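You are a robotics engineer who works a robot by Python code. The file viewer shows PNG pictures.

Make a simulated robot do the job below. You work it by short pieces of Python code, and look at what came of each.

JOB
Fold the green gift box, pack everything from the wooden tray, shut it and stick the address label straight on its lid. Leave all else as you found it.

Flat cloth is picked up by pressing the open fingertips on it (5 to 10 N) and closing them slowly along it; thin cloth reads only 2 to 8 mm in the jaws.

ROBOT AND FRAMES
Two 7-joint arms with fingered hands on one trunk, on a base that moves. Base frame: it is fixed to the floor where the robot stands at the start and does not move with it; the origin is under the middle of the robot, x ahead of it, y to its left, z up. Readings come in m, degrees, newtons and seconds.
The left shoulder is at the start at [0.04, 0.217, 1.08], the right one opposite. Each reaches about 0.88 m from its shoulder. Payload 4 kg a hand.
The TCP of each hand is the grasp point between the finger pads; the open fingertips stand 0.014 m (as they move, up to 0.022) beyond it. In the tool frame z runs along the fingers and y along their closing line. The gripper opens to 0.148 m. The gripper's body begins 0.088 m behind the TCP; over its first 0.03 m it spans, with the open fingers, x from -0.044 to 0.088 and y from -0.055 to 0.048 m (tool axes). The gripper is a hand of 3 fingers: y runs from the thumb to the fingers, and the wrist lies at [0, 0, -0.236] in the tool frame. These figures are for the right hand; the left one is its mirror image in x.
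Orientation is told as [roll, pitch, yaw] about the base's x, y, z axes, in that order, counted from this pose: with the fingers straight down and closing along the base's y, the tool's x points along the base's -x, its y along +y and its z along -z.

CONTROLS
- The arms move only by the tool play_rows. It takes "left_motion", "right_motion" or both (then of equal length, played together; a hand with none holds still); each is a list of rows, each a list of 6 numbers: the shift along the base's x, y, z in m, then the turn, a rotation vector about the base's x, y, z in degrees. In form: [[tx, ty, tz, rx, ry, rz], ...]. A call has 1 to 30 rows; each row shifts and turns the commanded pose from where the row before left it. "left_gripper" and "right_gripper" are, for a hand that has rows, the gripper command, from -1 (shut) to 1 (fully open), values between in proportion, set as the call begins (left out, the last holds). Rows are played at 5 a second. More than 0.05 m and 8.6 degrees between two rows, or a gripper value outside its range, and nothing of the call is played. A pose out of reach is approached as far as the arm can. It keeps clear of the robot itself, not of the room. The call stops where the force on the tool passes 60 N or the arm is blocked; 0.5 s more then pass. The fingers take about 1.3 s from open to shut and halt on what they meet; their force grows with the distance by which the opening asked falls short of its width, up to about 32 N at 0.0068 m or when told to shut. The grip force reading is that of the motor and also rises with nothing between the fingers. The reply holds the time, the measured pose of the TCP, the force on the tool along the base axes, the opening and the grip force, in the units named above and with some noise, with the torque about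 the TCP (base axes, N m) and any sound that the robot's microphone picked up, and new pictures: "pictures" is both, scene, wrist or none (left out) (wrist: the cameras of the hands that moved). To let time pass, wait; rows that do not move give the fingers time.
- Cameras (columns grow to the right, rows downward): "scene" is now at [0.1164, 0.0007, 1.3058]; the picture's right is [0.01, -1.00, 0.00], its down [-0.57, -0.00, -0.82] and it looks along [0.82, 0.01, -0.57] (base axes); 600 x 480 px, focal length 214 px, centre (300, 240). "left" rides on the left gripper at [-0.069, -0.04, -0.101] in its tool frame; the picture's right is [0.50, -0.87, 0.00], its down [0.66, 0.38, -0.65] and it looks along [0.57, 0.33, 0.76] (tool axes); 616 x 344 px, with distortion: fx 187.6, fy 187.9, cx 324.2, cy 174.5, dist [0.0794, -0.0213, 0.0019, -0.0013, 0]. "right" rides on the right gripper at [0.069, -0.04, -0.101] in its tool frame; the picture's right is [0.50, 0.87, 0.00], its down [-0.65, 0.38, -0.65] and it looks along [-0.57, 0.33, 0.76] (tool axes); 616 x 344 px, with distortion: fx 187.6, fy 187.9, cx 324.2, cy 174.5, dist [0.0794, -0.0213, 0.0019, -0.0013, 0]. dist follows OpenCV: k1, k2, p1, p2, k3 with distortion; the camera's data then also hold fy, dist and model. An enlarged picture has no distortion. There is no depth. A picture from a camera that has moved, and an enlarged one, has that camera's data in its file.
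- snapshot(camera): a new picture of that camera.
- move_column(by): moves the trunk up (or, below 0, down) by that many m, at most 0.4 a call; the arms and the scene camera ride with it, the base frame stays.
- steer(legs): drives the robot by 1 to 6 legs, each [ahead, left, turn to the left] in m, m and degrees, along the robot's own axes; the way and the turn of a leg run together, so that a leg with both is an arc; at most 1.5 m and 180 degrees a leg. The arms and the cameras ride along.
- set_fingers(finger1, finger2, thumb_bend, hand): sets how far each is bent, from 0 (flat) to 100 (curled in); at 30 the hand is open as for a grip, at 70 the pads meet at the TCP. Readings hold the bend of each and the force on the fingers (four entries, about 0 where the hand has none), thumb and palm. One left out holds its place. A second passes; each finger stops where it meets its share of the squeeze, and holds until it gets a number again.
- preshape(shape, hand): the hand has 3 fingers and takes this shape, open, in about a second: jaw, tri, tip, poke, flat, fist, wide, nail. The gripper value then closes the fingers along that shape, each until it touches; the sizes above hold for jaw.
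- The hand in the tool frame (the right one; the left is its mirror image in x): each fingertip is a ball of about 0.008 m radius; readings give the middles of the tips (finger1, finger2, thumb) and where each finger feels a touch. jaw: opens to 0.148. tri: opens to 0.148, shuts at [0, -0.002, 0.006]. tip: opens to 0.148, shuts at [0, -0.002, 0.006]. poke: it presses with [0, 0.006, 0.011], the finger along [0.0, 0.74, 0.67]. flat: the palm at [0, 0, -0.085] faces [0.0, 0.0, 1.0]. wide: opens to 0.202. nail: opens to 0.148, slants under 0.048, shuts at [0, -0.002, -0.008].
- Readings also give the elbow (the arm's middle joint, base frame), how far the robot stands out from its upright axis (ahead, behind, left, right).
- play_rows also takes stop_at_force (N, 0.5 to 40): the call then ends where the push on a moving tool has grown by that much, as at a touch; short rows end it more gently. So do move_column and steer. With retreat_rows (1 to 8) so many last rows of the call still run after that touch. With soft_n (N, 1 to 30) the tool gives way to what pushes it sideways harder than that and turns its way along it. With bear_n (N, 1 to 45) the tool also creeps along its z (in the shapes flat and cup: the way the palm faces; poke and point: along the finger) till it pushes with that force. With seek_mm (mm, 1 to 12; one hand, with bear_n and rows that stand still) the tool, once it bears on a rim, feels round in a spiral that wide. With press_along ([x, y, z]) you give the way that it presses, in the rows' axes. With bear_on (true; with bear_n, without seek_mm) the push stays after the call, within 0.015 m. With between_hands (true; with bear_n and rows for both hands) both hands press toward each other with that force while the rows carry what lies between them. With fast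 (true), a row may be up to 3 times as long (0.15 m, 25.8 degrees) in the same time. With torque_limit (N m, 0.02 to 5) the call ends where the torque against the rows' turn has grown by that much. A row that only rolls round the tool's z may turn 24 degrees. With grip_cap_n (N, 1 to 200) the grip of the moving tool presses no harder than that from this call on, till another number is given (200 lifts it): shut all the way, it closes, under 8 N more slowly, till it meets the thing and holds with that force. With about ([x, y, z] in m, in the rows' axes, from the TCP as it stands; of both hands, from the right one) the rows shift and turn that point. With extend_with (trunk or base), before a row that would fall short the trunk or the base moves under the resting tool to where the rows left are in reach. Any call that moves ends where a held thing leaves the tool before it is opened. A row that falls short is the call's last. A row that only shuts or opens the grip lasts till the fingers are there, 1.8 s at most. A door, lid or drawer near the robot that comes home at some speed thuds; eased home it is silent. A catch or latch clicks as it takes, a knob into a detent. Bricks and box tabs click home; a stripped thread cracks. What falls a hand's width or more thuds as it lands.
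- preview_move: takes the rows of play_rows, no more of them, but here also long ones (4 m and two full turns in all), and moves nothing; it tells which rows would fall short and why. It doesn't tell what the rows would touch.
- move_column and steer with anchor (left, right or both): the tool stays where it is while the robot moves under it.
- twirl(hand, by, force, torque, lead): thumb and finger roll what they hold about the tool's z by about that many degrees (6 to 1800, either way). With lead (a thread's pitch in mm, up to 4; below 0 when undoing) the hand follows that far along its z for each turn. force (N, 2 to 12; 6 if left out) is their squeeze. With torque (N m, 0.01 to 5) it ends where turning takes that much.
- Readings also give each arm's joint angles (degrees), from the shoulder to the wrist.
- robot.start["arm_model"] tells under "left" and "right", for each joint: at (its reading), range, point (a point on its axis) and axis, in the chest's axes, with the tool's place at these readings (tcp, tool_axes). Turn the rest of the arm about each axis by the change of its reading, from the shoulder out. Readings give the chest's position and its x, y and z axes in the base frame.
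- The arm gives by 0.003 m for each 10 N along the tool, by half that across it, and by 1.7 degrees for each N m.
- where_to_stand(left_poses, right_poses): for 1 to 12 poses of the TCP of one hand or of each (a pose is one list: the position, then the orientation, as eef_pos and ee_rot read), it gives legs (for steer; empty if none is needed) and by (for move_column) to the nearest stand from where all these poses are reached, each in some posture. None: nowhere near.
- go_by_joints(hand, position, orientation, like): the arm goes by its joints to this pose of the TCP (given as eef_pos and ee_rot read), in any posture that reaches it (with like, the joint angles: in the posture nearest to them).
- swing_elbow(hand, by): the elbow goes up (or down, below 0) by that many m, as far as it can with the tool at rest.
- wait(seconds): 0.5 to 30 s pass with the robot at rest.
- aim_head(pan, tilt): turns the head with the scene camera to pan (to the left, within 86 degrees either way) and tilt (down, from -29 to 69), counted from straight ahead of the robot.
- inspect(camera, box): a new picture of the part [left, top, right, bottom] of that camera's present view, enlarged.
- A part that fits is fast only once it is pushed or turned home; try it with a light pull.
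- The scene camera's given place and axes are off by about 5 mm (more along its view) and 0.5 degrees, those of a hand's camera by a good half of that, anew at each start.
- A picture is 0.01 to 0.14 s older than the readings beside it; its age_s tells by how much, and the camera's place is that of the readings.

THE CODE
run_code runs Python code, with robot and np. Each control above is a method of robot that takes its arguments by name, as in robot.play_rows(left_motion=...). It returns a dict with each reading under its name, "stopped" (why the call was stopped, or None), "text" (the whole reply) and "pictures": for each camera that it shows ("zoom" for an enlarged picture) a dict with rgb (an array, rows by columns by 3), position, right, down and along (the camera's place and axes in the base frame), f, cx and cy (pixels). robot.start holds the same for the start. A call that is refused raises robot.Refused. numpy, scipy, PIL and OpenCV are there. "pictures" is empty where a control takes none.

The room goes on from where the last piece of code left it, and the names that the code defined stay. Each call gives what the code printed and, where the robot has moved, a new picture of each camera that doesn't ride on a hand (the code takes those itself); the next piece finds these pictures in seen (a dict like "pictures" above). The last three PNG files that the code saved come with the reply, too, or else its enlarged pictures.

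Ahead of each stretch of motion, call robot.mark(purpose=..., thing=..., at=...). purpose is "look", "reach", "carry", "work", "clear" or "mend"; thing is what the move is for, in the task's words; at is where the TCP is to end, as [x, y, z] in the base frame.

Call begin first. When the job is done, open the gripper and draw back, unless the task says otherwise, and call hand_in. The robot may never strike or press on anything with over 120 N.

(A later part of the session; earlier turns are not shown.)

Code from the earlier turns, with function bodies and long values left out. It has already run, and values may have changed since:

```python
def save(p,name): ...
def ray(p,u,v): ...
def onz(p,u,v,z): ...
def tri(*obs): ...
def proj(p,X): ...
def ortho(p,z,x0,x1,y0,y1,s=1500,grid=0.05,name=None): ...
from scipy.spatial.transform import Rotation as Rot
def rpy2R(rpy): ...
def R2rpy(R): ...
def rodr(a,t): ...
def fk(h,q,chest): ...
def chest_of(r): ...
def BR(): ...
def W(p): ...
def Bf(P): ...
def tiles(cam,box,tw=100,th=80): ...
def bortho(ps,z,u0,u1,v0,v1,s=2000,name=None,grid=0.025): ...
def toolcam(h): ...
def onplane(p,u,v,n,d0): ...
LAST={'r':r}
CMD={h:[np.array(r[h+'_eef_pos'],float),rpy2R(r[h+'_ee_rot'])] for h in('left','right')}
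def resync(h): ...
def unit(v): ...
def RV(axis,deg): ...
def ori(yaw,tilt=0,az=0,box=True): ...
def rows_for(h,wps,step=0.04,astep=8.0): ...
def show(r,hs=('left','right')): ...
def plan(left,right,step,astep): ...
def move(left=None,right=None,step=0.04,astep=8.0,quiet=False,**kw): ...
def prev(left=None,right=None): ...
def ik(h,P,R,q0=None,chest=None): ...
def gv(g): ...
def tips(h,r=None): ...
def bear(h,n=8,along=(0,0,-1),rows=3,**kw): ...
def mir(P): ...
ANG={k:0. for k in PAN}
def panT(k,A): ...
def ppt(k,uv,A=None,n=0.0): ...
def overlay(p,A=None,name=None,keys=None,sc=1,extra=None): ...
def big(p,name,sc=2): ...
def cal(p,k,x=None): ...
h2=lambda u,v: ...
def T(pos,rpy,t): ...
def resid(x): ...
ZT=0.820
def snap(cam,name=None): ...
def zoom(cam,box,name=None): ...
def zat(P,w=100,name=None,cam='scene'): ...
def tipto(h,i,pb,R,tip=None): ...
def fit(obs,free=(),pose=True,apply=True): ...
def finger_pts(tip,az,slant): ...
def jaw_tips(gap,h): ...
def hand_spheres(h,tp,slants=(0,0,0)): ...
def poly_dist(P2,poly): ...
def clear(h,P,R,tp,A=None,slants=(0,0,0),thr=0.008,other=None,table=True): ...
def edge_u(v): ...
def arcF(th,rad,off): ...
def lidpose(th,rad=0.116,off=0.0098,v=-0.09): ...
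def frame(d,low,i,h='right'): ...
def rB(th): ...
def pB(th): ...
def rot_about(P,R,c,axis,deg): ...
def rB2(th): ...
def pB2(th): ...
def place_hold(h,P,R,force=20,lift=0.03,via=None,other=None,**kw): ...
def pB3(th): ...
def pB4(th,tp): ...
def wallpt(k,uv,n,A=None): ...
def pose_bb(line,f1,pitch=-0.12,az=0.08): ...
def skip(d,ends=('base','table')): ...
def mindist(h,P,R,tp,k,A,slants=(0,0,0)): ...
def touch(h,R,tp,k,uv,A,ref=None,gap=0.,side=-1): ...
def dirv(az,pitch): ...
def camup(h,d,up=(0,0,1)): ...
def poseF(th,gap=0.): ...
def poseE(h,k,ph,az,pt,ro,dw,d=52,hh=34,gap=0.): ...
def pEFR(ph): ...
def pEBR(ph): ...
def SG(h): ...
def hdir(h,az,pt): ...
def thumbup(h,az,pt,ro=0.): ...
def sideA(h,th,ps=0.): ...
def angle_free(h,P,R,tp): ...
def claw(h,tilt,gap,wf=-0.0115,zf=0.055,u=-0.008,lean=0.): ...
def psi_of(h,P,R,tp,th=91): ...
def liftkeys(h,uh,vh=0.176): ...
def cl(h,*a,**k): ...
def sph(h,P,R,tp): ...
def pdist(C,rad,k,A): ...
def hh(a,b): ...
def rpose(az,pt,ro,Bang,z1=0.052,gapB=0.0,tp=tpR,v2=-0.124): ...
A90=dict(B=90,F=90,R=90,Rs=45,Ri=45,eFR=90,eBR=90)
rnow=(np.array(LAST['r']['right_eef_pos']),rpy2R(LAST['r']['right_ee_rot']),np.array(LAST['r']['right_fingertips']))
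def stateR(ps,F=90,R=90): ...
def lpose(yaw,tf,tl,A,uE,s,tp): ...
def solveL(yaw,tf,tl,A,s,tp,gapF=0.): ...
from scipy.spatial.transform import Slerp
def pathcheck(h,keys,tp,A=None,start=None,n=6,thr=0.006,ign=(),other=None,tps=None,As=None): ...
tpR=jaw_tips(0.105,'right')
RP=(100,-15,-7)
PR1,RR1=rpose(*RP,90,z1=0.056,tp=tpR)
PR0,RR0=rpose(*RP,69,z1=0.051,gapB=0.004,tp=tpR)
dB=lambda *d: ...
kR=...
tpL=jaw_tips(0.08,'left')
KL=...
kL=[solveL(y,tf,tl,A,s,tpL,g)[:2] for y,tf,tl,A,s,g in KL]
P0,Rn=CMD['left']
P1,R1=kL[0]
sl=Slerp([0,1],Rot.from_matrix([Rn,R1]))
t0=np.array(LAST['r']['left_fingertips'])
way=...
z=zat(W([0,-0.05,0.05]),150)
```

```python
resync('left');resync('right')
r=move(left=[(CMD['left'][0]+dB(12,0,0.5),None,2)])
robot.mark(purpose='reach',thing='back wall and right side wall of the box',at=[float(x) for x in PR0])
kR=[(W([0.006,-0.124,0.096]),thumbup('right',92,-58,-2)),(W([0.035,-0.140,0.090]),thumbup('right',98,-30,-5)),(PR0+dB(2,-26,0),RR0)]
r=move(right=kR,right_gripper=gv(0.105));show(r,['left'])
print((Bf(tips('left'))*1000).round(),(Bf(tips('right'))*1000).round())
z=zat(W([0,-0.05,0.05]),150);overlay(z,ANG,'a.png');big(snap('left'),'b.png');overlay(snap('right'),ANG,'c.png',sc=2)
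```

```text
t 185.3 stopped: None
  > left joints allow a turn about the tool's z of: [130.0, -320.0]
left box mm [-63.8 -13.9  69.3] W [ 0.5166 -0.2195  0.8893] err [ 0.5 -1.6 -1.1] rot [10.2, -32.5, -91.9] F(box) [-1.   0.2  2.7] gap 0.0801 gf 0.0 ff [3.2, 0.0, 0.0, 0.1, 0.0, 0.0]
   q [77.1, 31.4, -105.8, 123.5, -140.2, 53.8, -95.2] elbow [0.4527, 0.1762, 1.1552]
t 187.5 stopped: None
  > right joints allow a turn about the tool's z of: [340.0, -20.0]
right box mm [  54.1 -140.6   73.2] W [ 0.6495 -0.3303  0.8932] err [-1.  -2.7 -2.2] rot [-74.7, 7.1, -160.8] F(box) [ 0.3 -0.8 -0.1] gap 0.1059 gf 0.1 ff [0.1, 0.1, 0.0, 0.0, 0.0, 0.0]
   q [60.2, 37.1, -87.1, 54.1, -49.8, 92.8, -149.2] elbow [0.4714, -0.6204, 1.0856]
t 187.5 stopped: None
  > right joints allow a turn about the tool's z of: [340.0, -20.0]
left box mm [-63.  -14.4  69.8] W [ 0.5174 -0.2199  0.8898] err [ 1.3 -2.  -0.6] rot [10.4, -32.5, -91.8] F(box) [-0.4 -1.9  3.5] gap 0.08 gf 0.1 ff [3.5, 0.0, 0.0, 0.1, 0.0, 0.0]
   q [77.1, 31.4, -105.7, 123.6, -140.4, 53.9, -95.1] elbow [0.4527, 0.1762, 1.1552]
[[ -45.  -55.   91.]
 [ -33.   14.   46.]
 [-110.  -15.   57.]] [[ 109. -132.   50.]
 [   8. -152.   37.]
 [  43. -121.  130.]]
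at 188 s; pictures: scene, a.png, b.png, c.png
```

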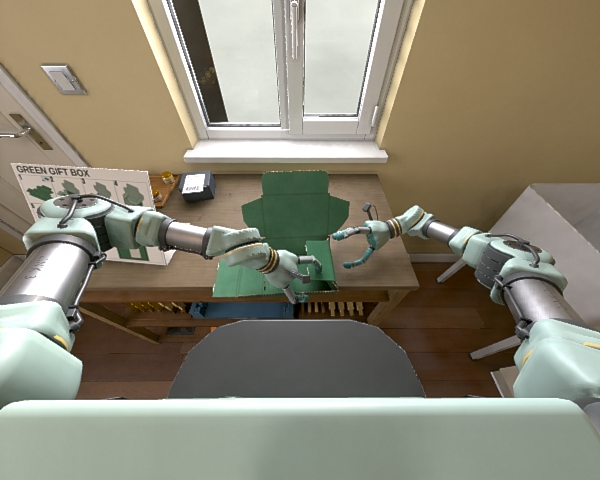

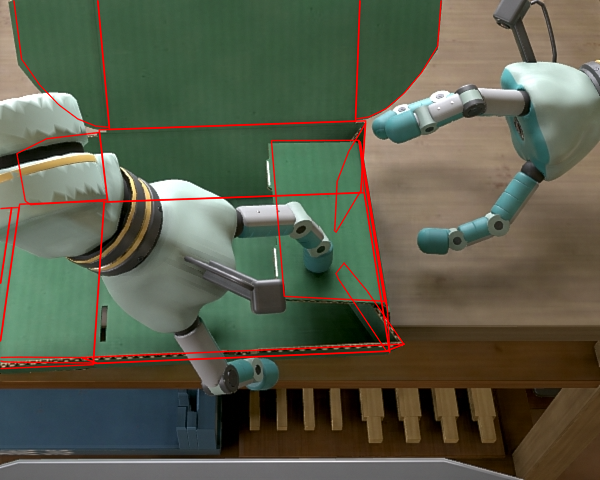

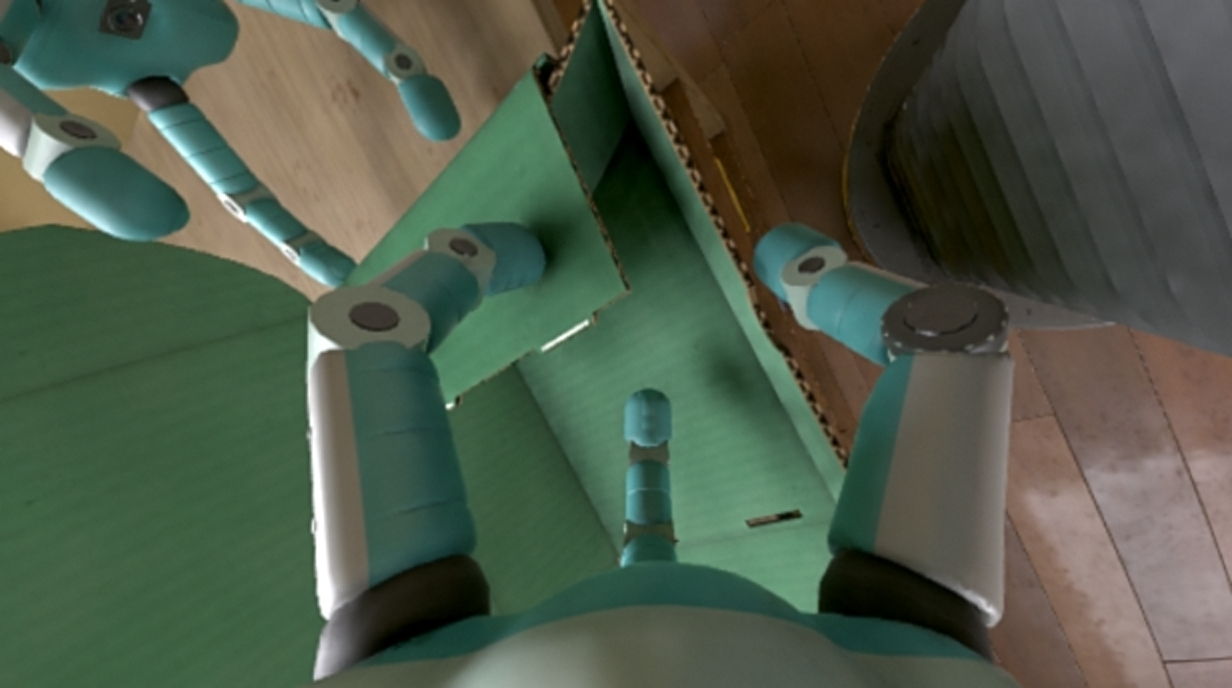

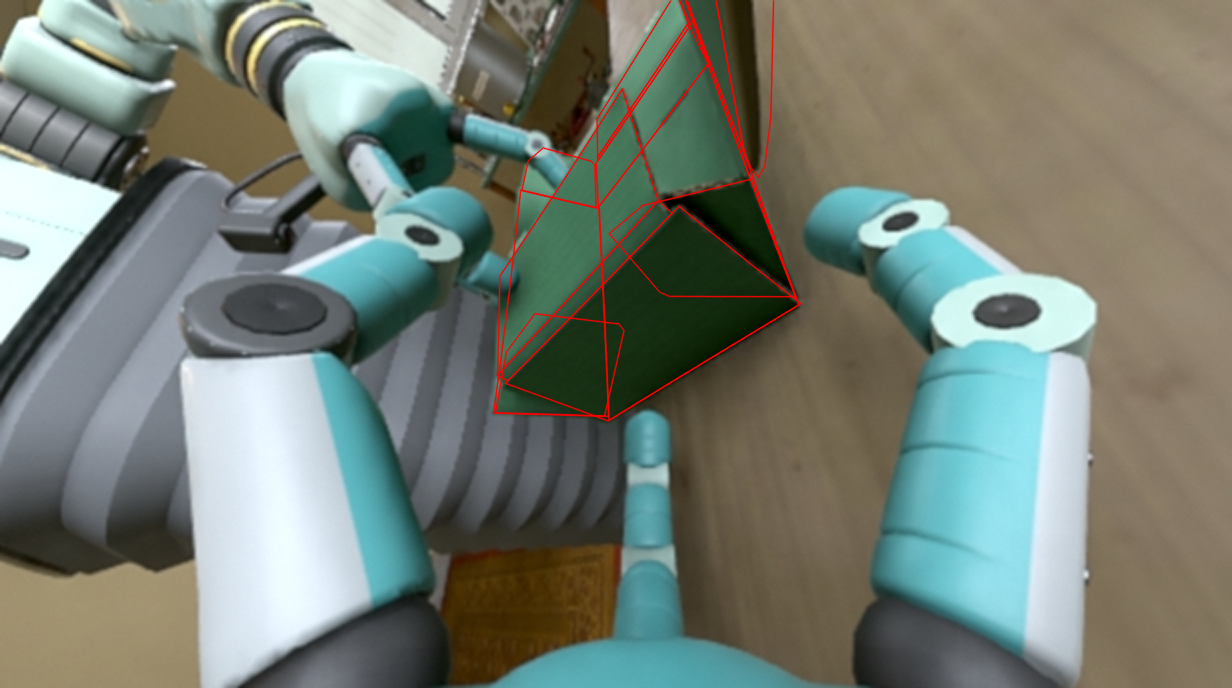

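```python
resync('left');resync('right')
robot.mark(purpose='work',thing='front and back walls of the box (push upright)',at=[float(x) for x in PR1])
Pl,Rl=CMD['left']
r=move(right=[(PR0,RR0,3),(PR1,RR1,5)],left=[(Pl,Rl,2),(Pl+dB(0,-3,4),Rl,1),(*kL[1],5)],stop_at_force=14)
print((Bf(tips('left'))*1000).round(),(Bf(tips('right'))*1000).round())
A1={**ANG,**stateR(80)}
z=zat(W([0,-0.05,0.05]),150);overlay(z,A1,'a.png');big(snap('left'),'b.png');overlay(snap('right'),A1,'c.png',sc=2)
```

```text
t 190.9 stopped: None
  > left joints allow a turn about the tool's z of: [140.0, -320.0]
  > right joints allow a turn about the tool's z of: [340.0, -30.0]
left box mm [-36.4 -21.   76.5] W [ 0.5446 -0.2231  0.8965] err [ 1.6  1.6 -1.6] rot [12.3, -30.4, -91.7] F(box) [-1.   0.5  1.7] gap 0.0799 gf 0.2 ff [1.6, 0.0, 0.1, 0.0, 0.9, 0.0]
   q [79.2, 29.1, -105.5, 120.6, -139.8, 55.7, -95.5] elbow [0.464, 0.1644, 1.1692]
right box mm [  28.6 -111.6   80.4] W [ 0.6206 -0.3048  0.9004] err [-1.   0.3  0. ] rot [-74.8, 6.7, -161.0] F(box) [-0.1 -1.1 -0.8] gap 0.1058 gf 0.0 ff [1.1, 0.1, 0.0, 0.0, 0.0, 0.0]
   q [59.6, 40.6, -87.4, 67.5, -45.8, 80.5, -140.9] elbow [0.4629, -0.6385, 1.0902]
[[-17. -61.  97.]
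 [ -6.   9.  55.]
 [-83. -22.  63.]] [[  83. -103.   55.]
 [ -18. -123.   44.]
 [  18.  -92.  137.]]
at 191 s; pictures: scene, a.png, b.png, c.png
```

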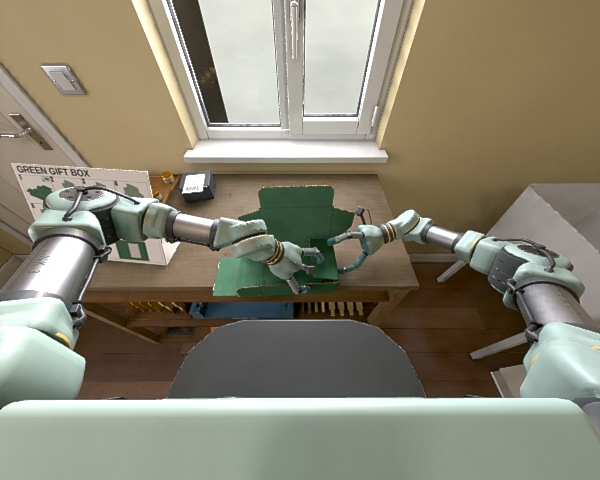

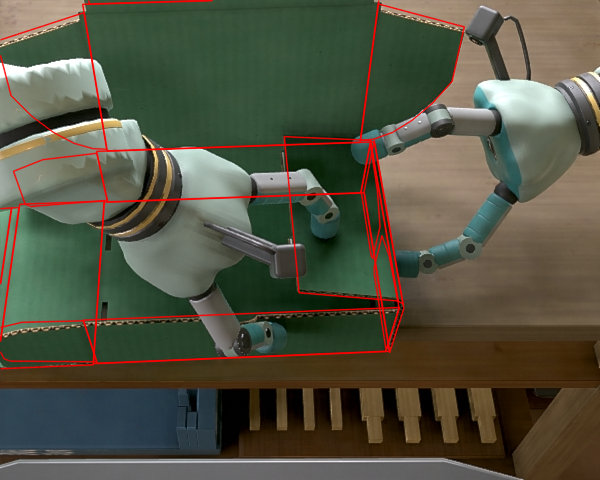

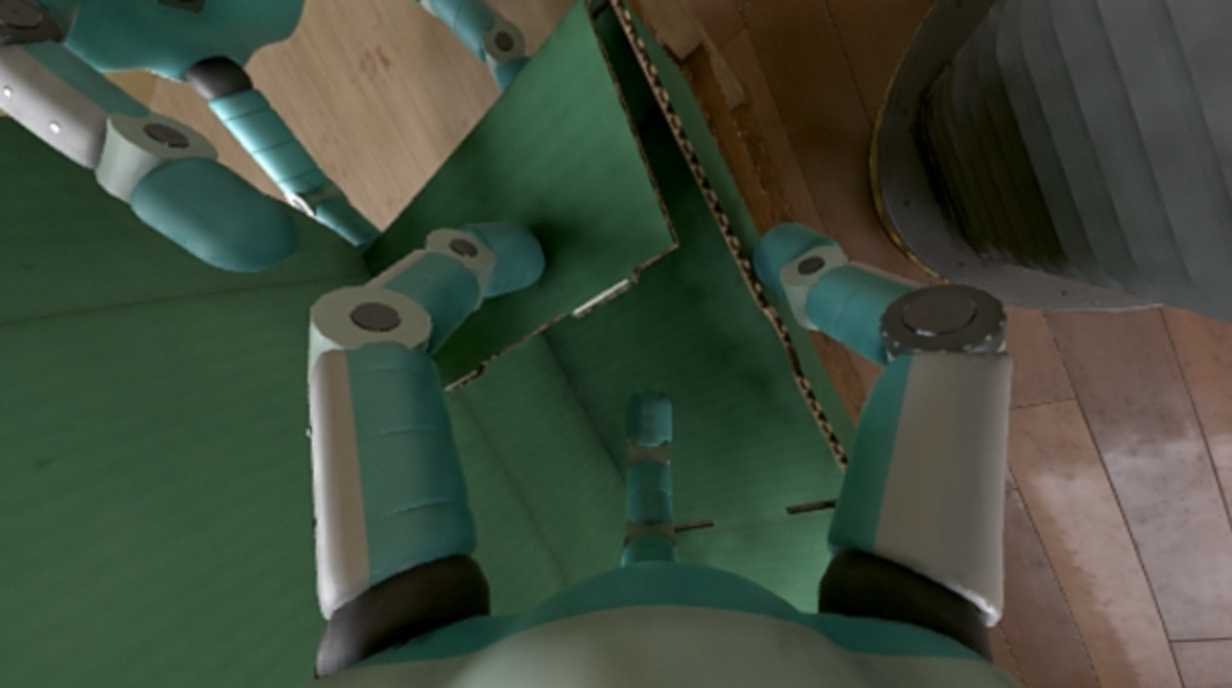

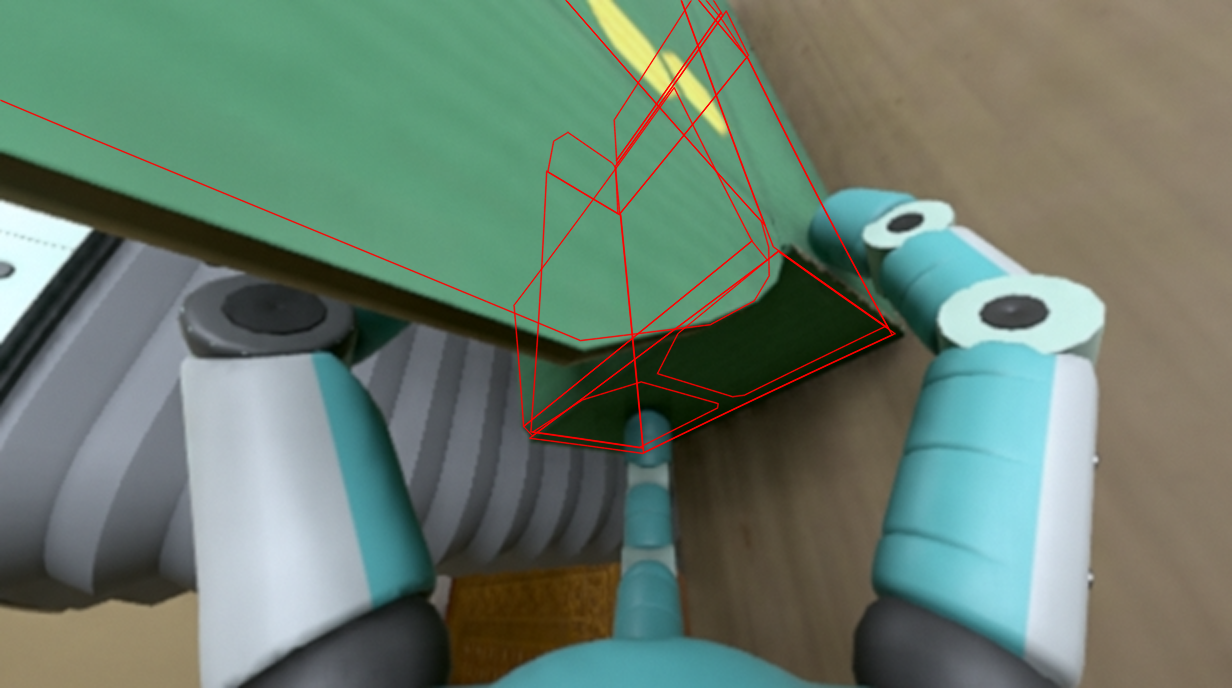

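```python
resync('left')
ANG.update(stateR(80))
kx=solveL(-97,6,27,stateR(100),50,tpL,0)[:2];ky=solveL(-95,2,19,stateR(135),46,tpL,0)[:2];kz=solveL(-95,0,17,stateR(165),40,tpL,0)[:2]
robot.mark(purpose='work',thing='right inner wall (roll over the ears)',at=[float(x) for x in kL[4][0]])
r=move(left=[(*kx,2),(*kL[2],2),(*ky,2),(*kL[3],2),(*kz,2),(*kL[4],3)],stop_at_force=12);show(r,['right'])
print((Bf(tips('left'))*1000).round(),(Bf(tips('right'))*1000).round())
A1={**ANG,**stateR(180)}
z=zat(W([0,-0.05,0.05]),150);overlay(z,A1,'a.png');big(snap('left'),'b.png');overlay(snap('right'),A1,'c.png',sc=2)
```

```text
t 194.6 stopped: None
  > left joints allow a turn about the tool's z of: [80.0, -310.0]
left box mm [-36.5 -52.9  30.5] W [ 0.5486 -0.2548  0.8505] err [ 0.2  0.4 -0.5] rot [1.4, -16.8, -87.8] F(box) [-0.5  6.8  3.7] gap 0.0785 gf 0.0 ff [8.4, 0.1, 0.0, 0.1, 0.0, 0.0]
   q [81.7, 13.9, -109.8, 104.1, -123.6, 63.7, -104.6] elbow [0.5056, 0.074, 1.178]
t 194.6 stopped: None
  > left joints allow a turn about the tool's z of: [80.0, -310.0]
right box mm [  27.8 -115.2   81. ] W [ 0.6202 -0.3085  0.901 ] err [-1.4 -3.4  0.6] rot [-74.4, 6.6, -160.5] F(box) [ 2.1 -6.7  3.1] gap 0.1055 gf 0.1 ff [0.2, 6.8, 0.0, 0.0, 0.0, 0.0]
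   q [60.1, 40.6, -87.8, 67.0, -46.5, 81.6, -141.1] elbow [0.4618, -0.6391, 1.0943]
[[-17. -92.  38.]
 [ -9. -18.  13.]
 [-84. -51.  24.]] [[  82. -105.   57.]
 [ -21. -129.   44.]
 [  16.  -95.  136.]]
at 195 s; pictures: scene, a.png, b.png, c.png
```

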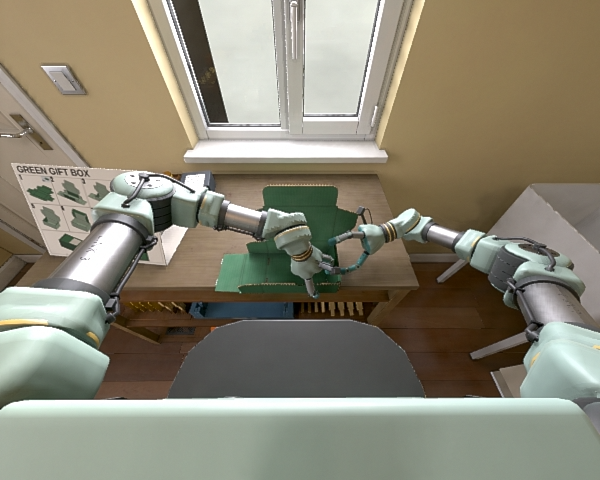

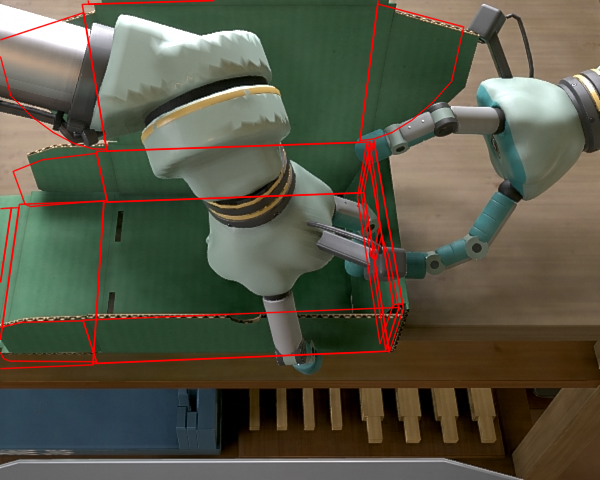

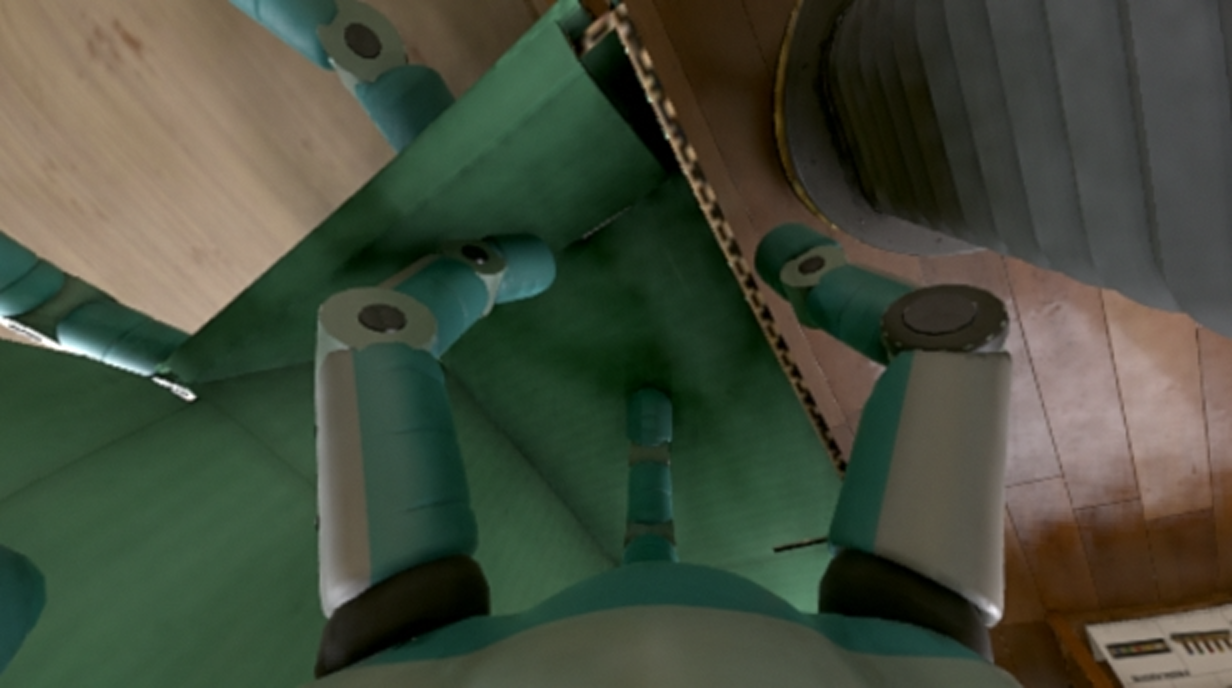

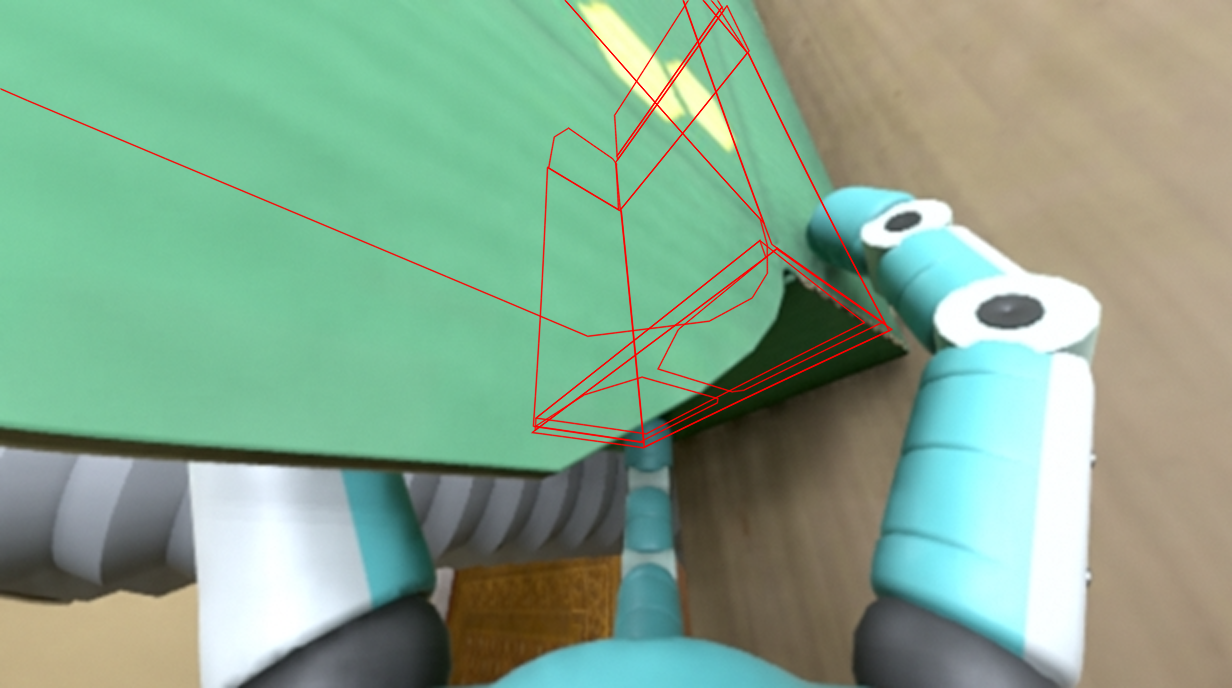

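```python
zl=zoom('left',[220,0,400,180*344/616*1.0+40],'a.png');zl2=zoom('left',[60,100,260,100+200*344/616],'b.png')
z=zat(W([0,-0.10,0.05]),90,'c.png')
print(LAST['r']['text'])
```

```text
time_s: 194.6
left_eef_pos: [0.5486, -0.2548, 0.8505]
left_ee_rot: [1.4, -16.8, -87.8]
left_wrist_force: [-1.4, 6.7, 3.7]
left_ft_torque: [-0.23, -0.1, 0.13]
left_finger_gap: 0.0785
left_grasp_force: 0.0
left_shape: jaw
left_bend: [50.0, 49.0, 48.0]
left_finger forces: [8.4, 0.1, 0.0, 0.1, 0.0, 0.0]
left_fingertips: [[-0.038, 0.0232, 0.0045], [0.0406, 0.0244, 0.0064], [0.0001, -0.0479, 0.006]]
left_touch: [[-0.0458, 0.0219, 0.0095], -, -]
left_joint angles: [81.7, 13.9, -109.8, 104.1, -123.6, 63.7, -104.6]
left_elbow: [0.5056, 0.074, 1.178]
right_eef_pos: [0.6202, -0.3085, 0.901]
right_ee_rot: [-74.4, 6.6, -160.5]
right_wrist_force: [2.9, -6.4, 3.1]
right_ft_torque: [-0.29, 0.05, 0.36]
right_finger_gap: 0.1055
right_grasp_force: 0.1
right_shape: jaw
right_bend: [42.0, 41.0, 41.0]
right_finger forces: [0.2, 6.8, 0.0, 0.0, 0.0, 0.0]
right_fingertips: [[0.0519, 0.0294, 0.0068], [-0.0542, 0.0307, 0.0049], [-0.0007, -0.0598, 0.0067]]
right_touch: [-, [-0.0584, 0.0283, 0.0141], -]
right_joint angles: [60.1, 40.6, -87.8, 67.0, -46.5, 81.6, -141.1]
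right_elbow: [0.4618, -0.6391, 1.0943]
left joints allow a turn about the tool's z of: [80.0, -310.0]
trunk travel left (down, up): [-0.408, 0.098]
robot x, y, heading: [0.1303, -0.2325, 4.9]
stands out: [0.597, 0.276, 0.339, 0.498]
chest position: [0.1358, -0.2362, 1.2365]
chest axes: [[0.9965, 0.0838, -0.0043], [-0.0837, 0.9965, 0.001], [0.0044, -0.0006, 1.0]]
head pan, tilt: [0.1, 51.9]
at 195 s; pictures: a.png, b.png, c.png
```

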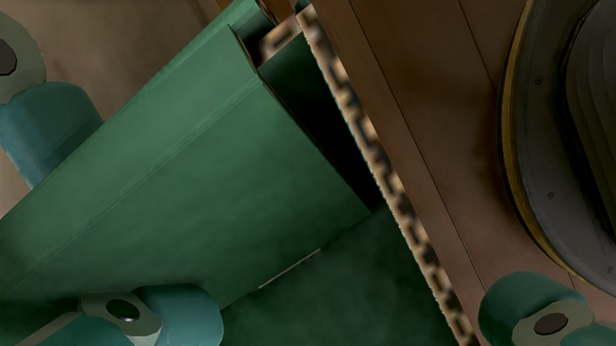

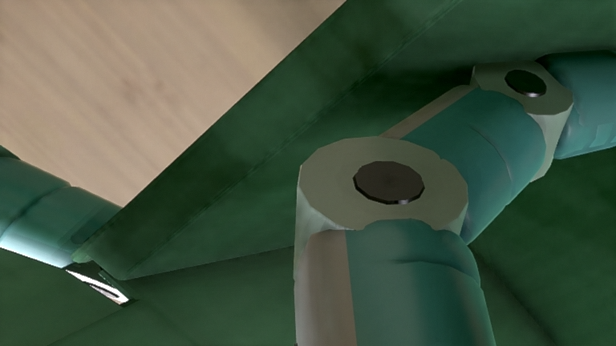

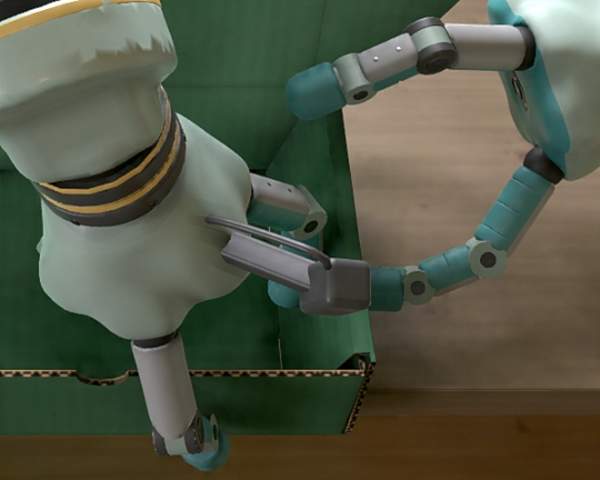

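```python
robot.mark(purpose='work',thing='right inner wall (press out against the ears)',at=[float(x) for x in CMD['left'][0]+dB(-2,-9,0)])
r=move(left=[(CMD['left'][0]+dB(-2,-9,0),None,4)],right=[(CMD['right'][0]+dB(1,9,0),None,4)],stop_at_force=20)
print((Bf(tips('left'))*1000).round(),(Bf(tips('right'))*1000).round())
zl=zoom('left',[180,0,400,220*344/616*1.0+40],'a.png');z=zat(W([0,-0.05,0.05]),150);overlay(z,A1,'b.png');big(snap('right'),'c.png')
```

```text
t 196.2 stopped: None
  > left joints allow a turn about the tool's z of: [80.0, -310.0]
  > right joints allow a turn about the tool's z of: [340.0, -40.0]
left box mm [-38.1 -55.7  32. ] W [ 0.5473 -0.2578  0.852 ] err [-0.3  6.6  1. ] rot [1.5, -17.0, -87.2] F(box) [-1.6 20.8  8. ] gap 0.0771 gf 0.0 ff [20.8, 0.0, 0.1, 0.0, 0.0, 0.0]
   q [81.5, 13.4, -109.5, 104.1, -124.2, 63.9, -103.2] elbow [0.5032, 0.0741, 1.1757]
right box mm [  29.9 -113.3   81.1] W [ 0.6221 -0.3063  0.9011] err [  0.6 -10.2   0.7] rot [-73.1, 6.0, -159.4] F(box) [  1.7 -18.7   5.2] gap 0.1066 gf 0.0 ff [0.0, 19.4, 0.0, 0.0, 0.1, 0.1]
   q [61.0, 39.9, -88.5, 66.4, -47.6, 82.4, -140.5] elbow [0.4695, -0.6336, 1.0939]
[[-17. -93.  37.]
 [-11. -21.  15.]
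 [-86. -54.  25.]] [[  85. -103.   56.]
 [ -19. -130.   43.]
 [  18.  -92.  136.]]
at 196 s; pictures: scene, a.png, b.png, c.png
```

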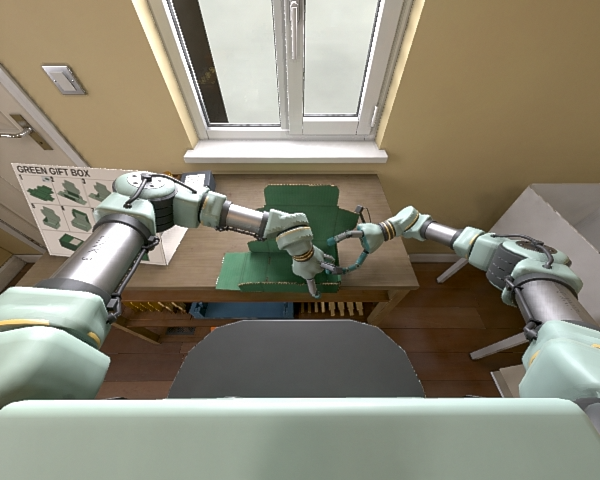

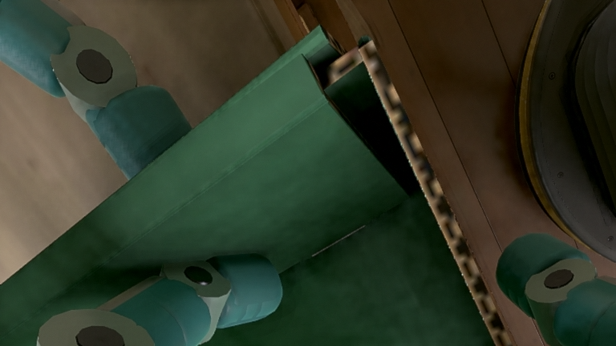

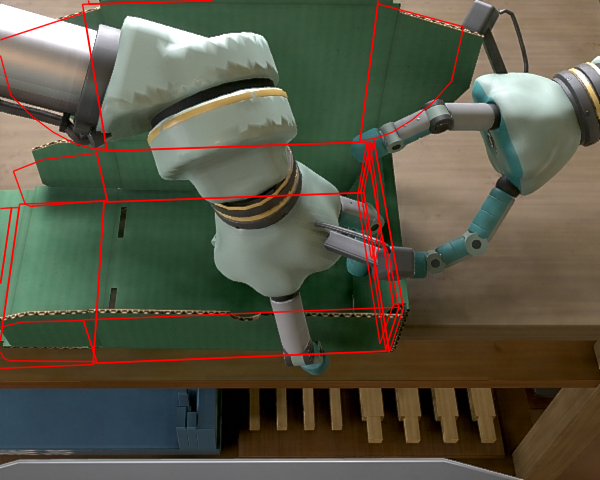

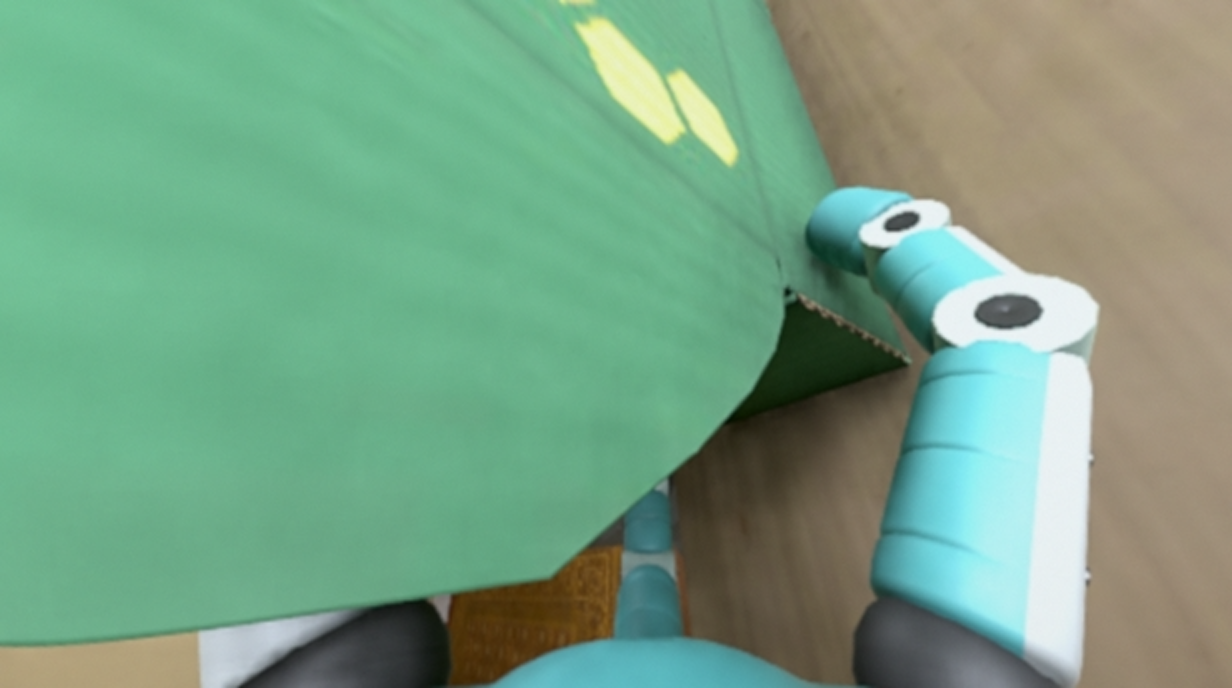

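```python
z1=zat(W([-0.04,-0.10,0.03]),60,'a.png');z2=zat(W([-0.0,0.11,0.0]),100,'b.png');zl=zoom('left',[250,0,360,110],'c.png')
print(zl['rgb'].shape, LAST['r']['text'])
```

```text
(346, 616, 3) time_s: 196.2
left_eef_pos: [0.5473, -0.2578, 0.852]
left_ee_rot: [1.5, -17.0, -87.2]
left_wrist_force: [-4.2, 20.4, 8.0]
left_ft_torque: [-0.56, -0.23, 0.37]
left_finger_gap: 0.0771
left_grasp_force: 0.0
left_shape: jaw
left_bend: [52.0, 49.0, 48.0]
left_finger forces: [20.8, 0.0, 0.1, 0.0, 0.0, 0.0]
left_fingertips: [[-0.0355, 0.0237, 0.0062], [0.0406, 0.0244, 0.0064], [0.0001, -0.0479, 0.006]]
left_touch: [[-0.0425, 0.0226, 0.0098], -, -]
left_joint angles: [81.5, 13.4, -109.5, 104.1, -124.2, 63.9, -103.2]
left_elbow: [0.5032, 0.0741, 1.1757]
right_eef_pos: [0.6221, -0.3063, 0.9011]
right_ee_rot: [-73.1, 6.0, -159.4]
right_wrist_force: [4.0, -18.3, 5.2]
right_ft_torque: [-0.82, 0.09, 1.13]
right_finger_gap: 0.1066
right_grasp_force: 0.0
right_shape: jaw
right_bend: [42.0, 40.0, 41.0]
right_finger forces: [0.0, 19.4, 0.0, 0.0, 0.1, 0.1]
right_fingertips: [[0.0527, 0.03, 0.0062], [-0.0553, 0.0322, 0.0046], [-0.0007, -0.0598, 0.0067]]
right_touch: [-, [-0.0613, 0.029, 0.0119], -]
right_joint angles: [61.0, 39.9, -88.5, 66.4, -47.6, 82.4, -140.5]
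right_elbow: [0.4695, -0.6336, 1.0939]
left joints allow a turn about the tool's z of: [80.0, -310.0]
right joints allow a turn about the tool's z of: [340.0, -40.0]
trunk travel left (down, up): [-0.408, 0.098]
robot x, y, heading: [0.1303, -0.2325, 4.9]
stands out: [0.602, 0.276, 0.335, 0.494]
chest position: [0.136, -0.2353, 1.2372]
chest axes: [[0.9965, 0.0838, -0.0039], [-0.0838, 0.9965, 0.0008], [0.0039, -0.0005, 1.0]]
head pan, tilt: [0.1, 51.9]
at 196 s; pictures: a.png, b.png, c.png
```

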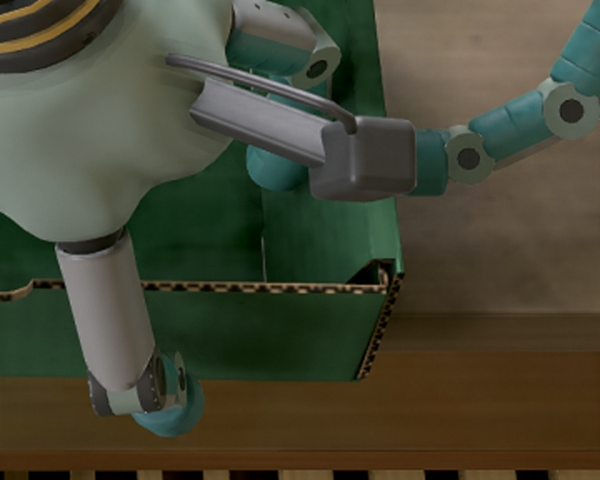

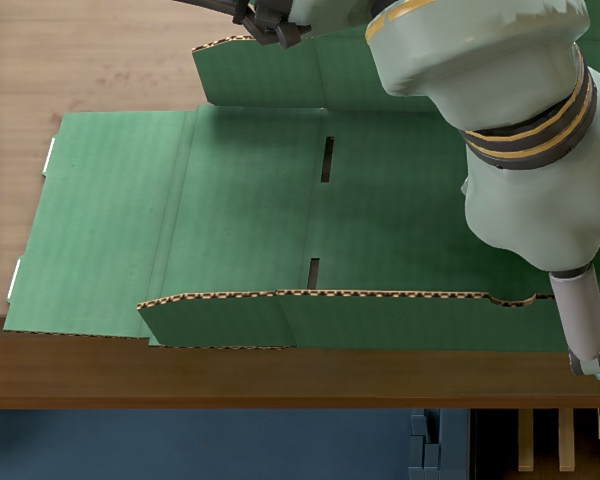

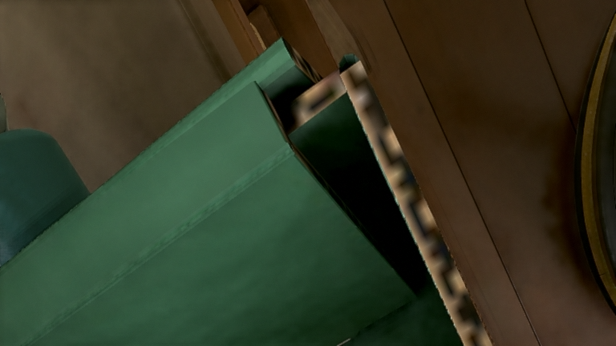

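```python
ANG.update(stateR(165))
fit([(z2,'Li',(-68.5,264),(5,330)),(z2,'Li',(68.5,264),(63,113)),(z2,'L',(-75,186.5),(149,344)),(z2,'base',(54,106.7),(329,137)),(z2,'base',(24,106.7),(325,182)),(z2,'base',(-24,106.7),(315,258)),(z1,'base',(-75,-113.5),(357,376)),(z2,'F',(-147,110.5),(277,293)),(z1,'F',(-147,-110.5),(385,289))],free=('F',))
print('foot',Bf(onz(z1,263,255,ZT+0.002))*1000,Bf(onz(z1,262,200,ZT+0.002))*1000)
print('foot by hand cam',Bf(onz(zl,414,297,ZT+0.002))*1000,Bf(onz(zl,342,343,ZT+0.002))*1000)
def onu(p,x,y,u):
    o,d=ray(p,x,y);o=Bf(o);d=d@BR();t=(u-o[0])/d[0];return ((o+t*d)*1000).round(1)
for nm,xy,u in[('outer top',(281,39),-0.075),('strip a',(256,82),-0.0715),('strip b',(288,143),-0.0715),('inner foot',(414,297),-0.0685),('ear top',(345,85),-0.074),('F corner',(352,66),-0.075)]: print(nm,onu(zl,*xy,u))
print((Bf(tips('left'))*1000).round(1),(Bf(tips('right'))*1000).round(1))
overlay(z1,ANG,'a.png');overlay(zl,ANG,'b.png',sc=2)
```

```text
pose [ 0.5862 -0.2042] 3.88 {'F': 84.1} res mm [1.1 0.2 0.2 0.2 0.6 0.2 1.2 0.8 0.9]
foot [-33.8663 -86.0471   2.    ] [-14.0263 -87.0124   2.    ]
foot by hand cam [-65.9012 -85.4667   2.    ] [-46.5091 -84.8036   2.    ]
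outer top [ -75.  -112.8   79. ]
strip a [ -71.5 -110.4   81.7]
strip b [ -71.5 -104.8   81.5]
inner foot [-68.5 -85.7  22.8]
ear top [ -74.  -120.3   25.7]
F corner [ -75.  -127.2    6.2]
[[-19.2 -86.9  37. ]
 [-17.1 -14.2  14.6]
 [-90.2 -52.   25. ]] [[  83.   -91.    56.3]
 [ -19.1 -123.9   43.3]
 [  15.9  -83.4  136. ]]
at 196 s; pictures: a.png, b.png
```

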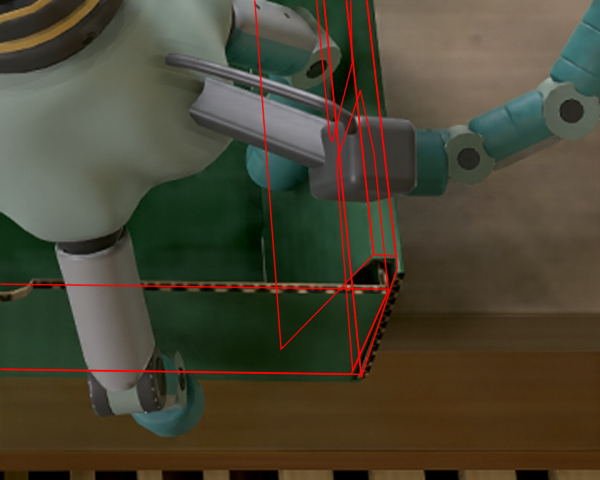

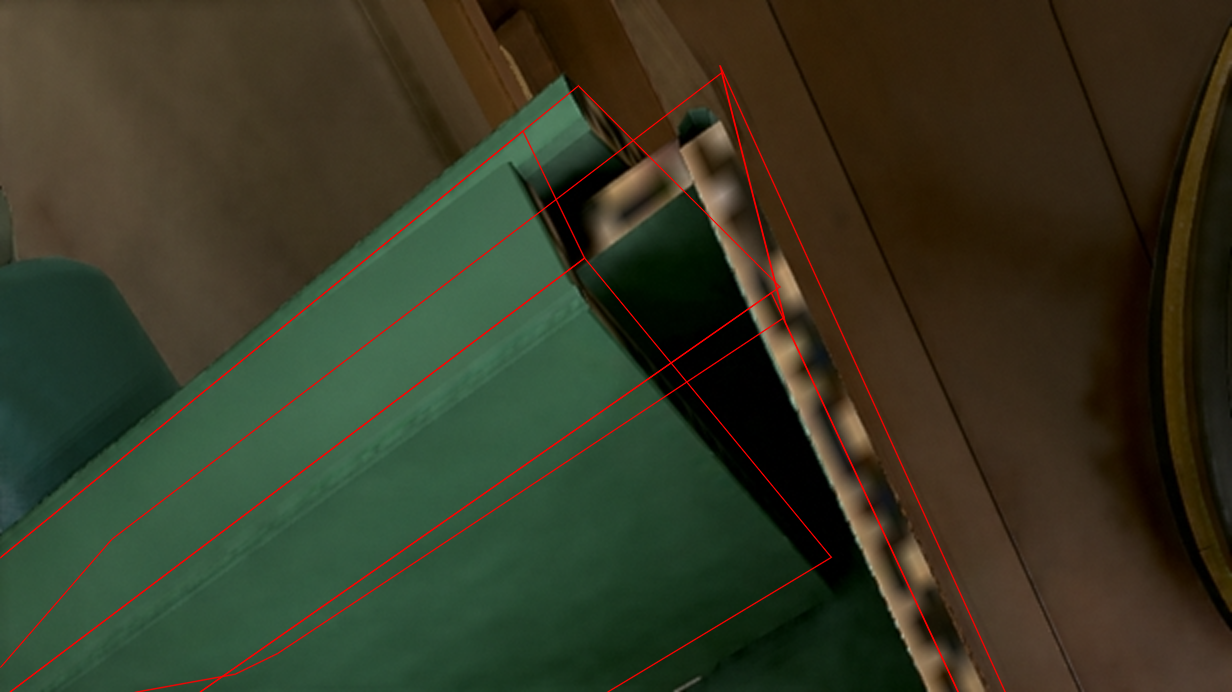

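```python
za=zoom('left',[280,85,360,130],'a.png');zb=zat(W([-0.04,-0.09,0.01]),30,'b.png')
zc=zoom('left',[60,150,140,215],'c.png')
print(Bf(za['position'])*1000,Bf(zb['position'])*1000)
```

```text
[-84.7111 -87.4047 152.3497] [-355.3353   -1.6082  620.5407]
at 196 s; pictures: a.png, b.png, c.png
```

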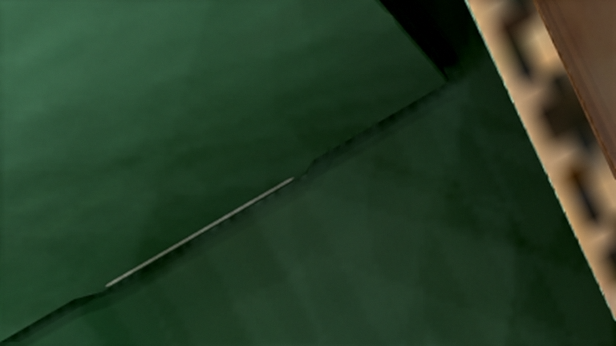

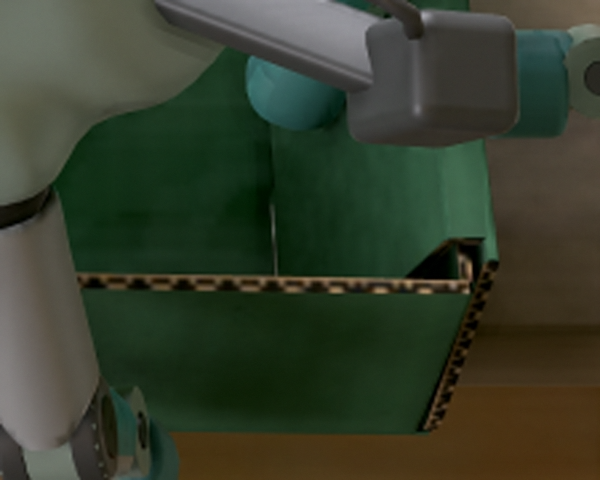

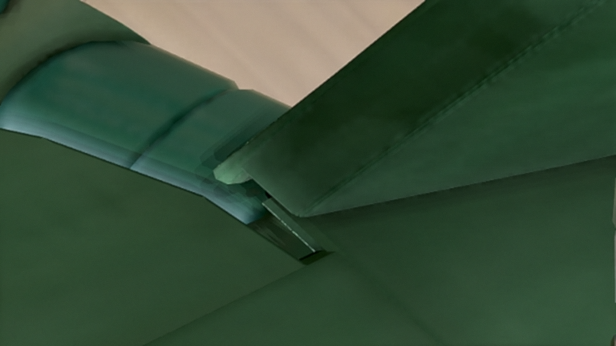

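```python
r=move(left=[(CMD['left'][0]+dB(0,-2,5),None,2),(CMD['left'][0]+dB(0,-7,9),None,3)],stop_at_force=12);show(r,['right'])
print((Bf(tips('left'))*1000).round(),(Bf(tips('right'))*1000).round())
zl=zoom('left',[180,0,400,220*344/616*1.0+40],'a.png');z=zat(W([0,-0.05,0.05]),150);overlay(z,ANG,'b.png');zb=zat(W([-0.04,-0.09,0.01]),50,'c.png')
```

```text
t 198.0 stopped: stopped in row 5 (left hand): the force on the tool changed by as much as was asked; the commanded pose now lies on the row's line, as far along as the tool got
  > left joints allow a turn about the tool's z of: [80.0, -310.0]
  > stopped in row 5 (left hand): the force on the tool changed by as much as was asked; the commanded pose now lies on the row's line, as far along as the tool got
left box mm [-40.3 -49.4  31.3] W [ 0.5493 -0.2562  0.8513] err [0. 0. 0.] rot [0.8, -16.2, -86.0] F(box) [ 0.5 11.1 -3.1] gap 0.0844 gf 0.0 ff [11.4, 2.1, 0.0, 0.0, 0.1, 0.0]
   q [81.8, 13.0, -109.7, 103.6, -123.6, 64.7, -102.9] elbow [0.5041, 0.0689, 1.1726]
t 198.0 stopped: stopped in row 5 (left hand): the force on the tool changed by as much as was asked; the commanded pose now lies on the row's line, as far along as the tool got
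  > left joints allow a turn about the tool's z of: [80.0, -310.0]
  > stopped in row 5 (left hand): the force on the tool changed by as much as was asked; the commanded pose now lies on the row's line, as far along as the tool got
right box mm [  28.8 -108.9   81. ] W [ 0.6223 -0.3109  0.901 ] err [  0.8 -14.8   0.6] rot [-72.5, 5.2, -158.6] F(box) [ -0.5 -11.1   2.3] gap 0.1076 gf 0.0 ff [3.6, 11.9, 0.1, 0.1, 0.0, 0.1]
   q [61.7, 40.0, -89.2, 65.9, -48.6, 83.7, -140.3] elbow [0.4693, -0.637, 1.0958]
[[ -13. -102.   41.]
 [ -16.  -13.   15.]
 [ -88.  -51.   25.]] [[  86.  -96.   56.]
 [ -17. -127.   46.]
 [  16.  -87.  136.]]
at 198 s; pictures: scene, a.png, b.png, c.png
```

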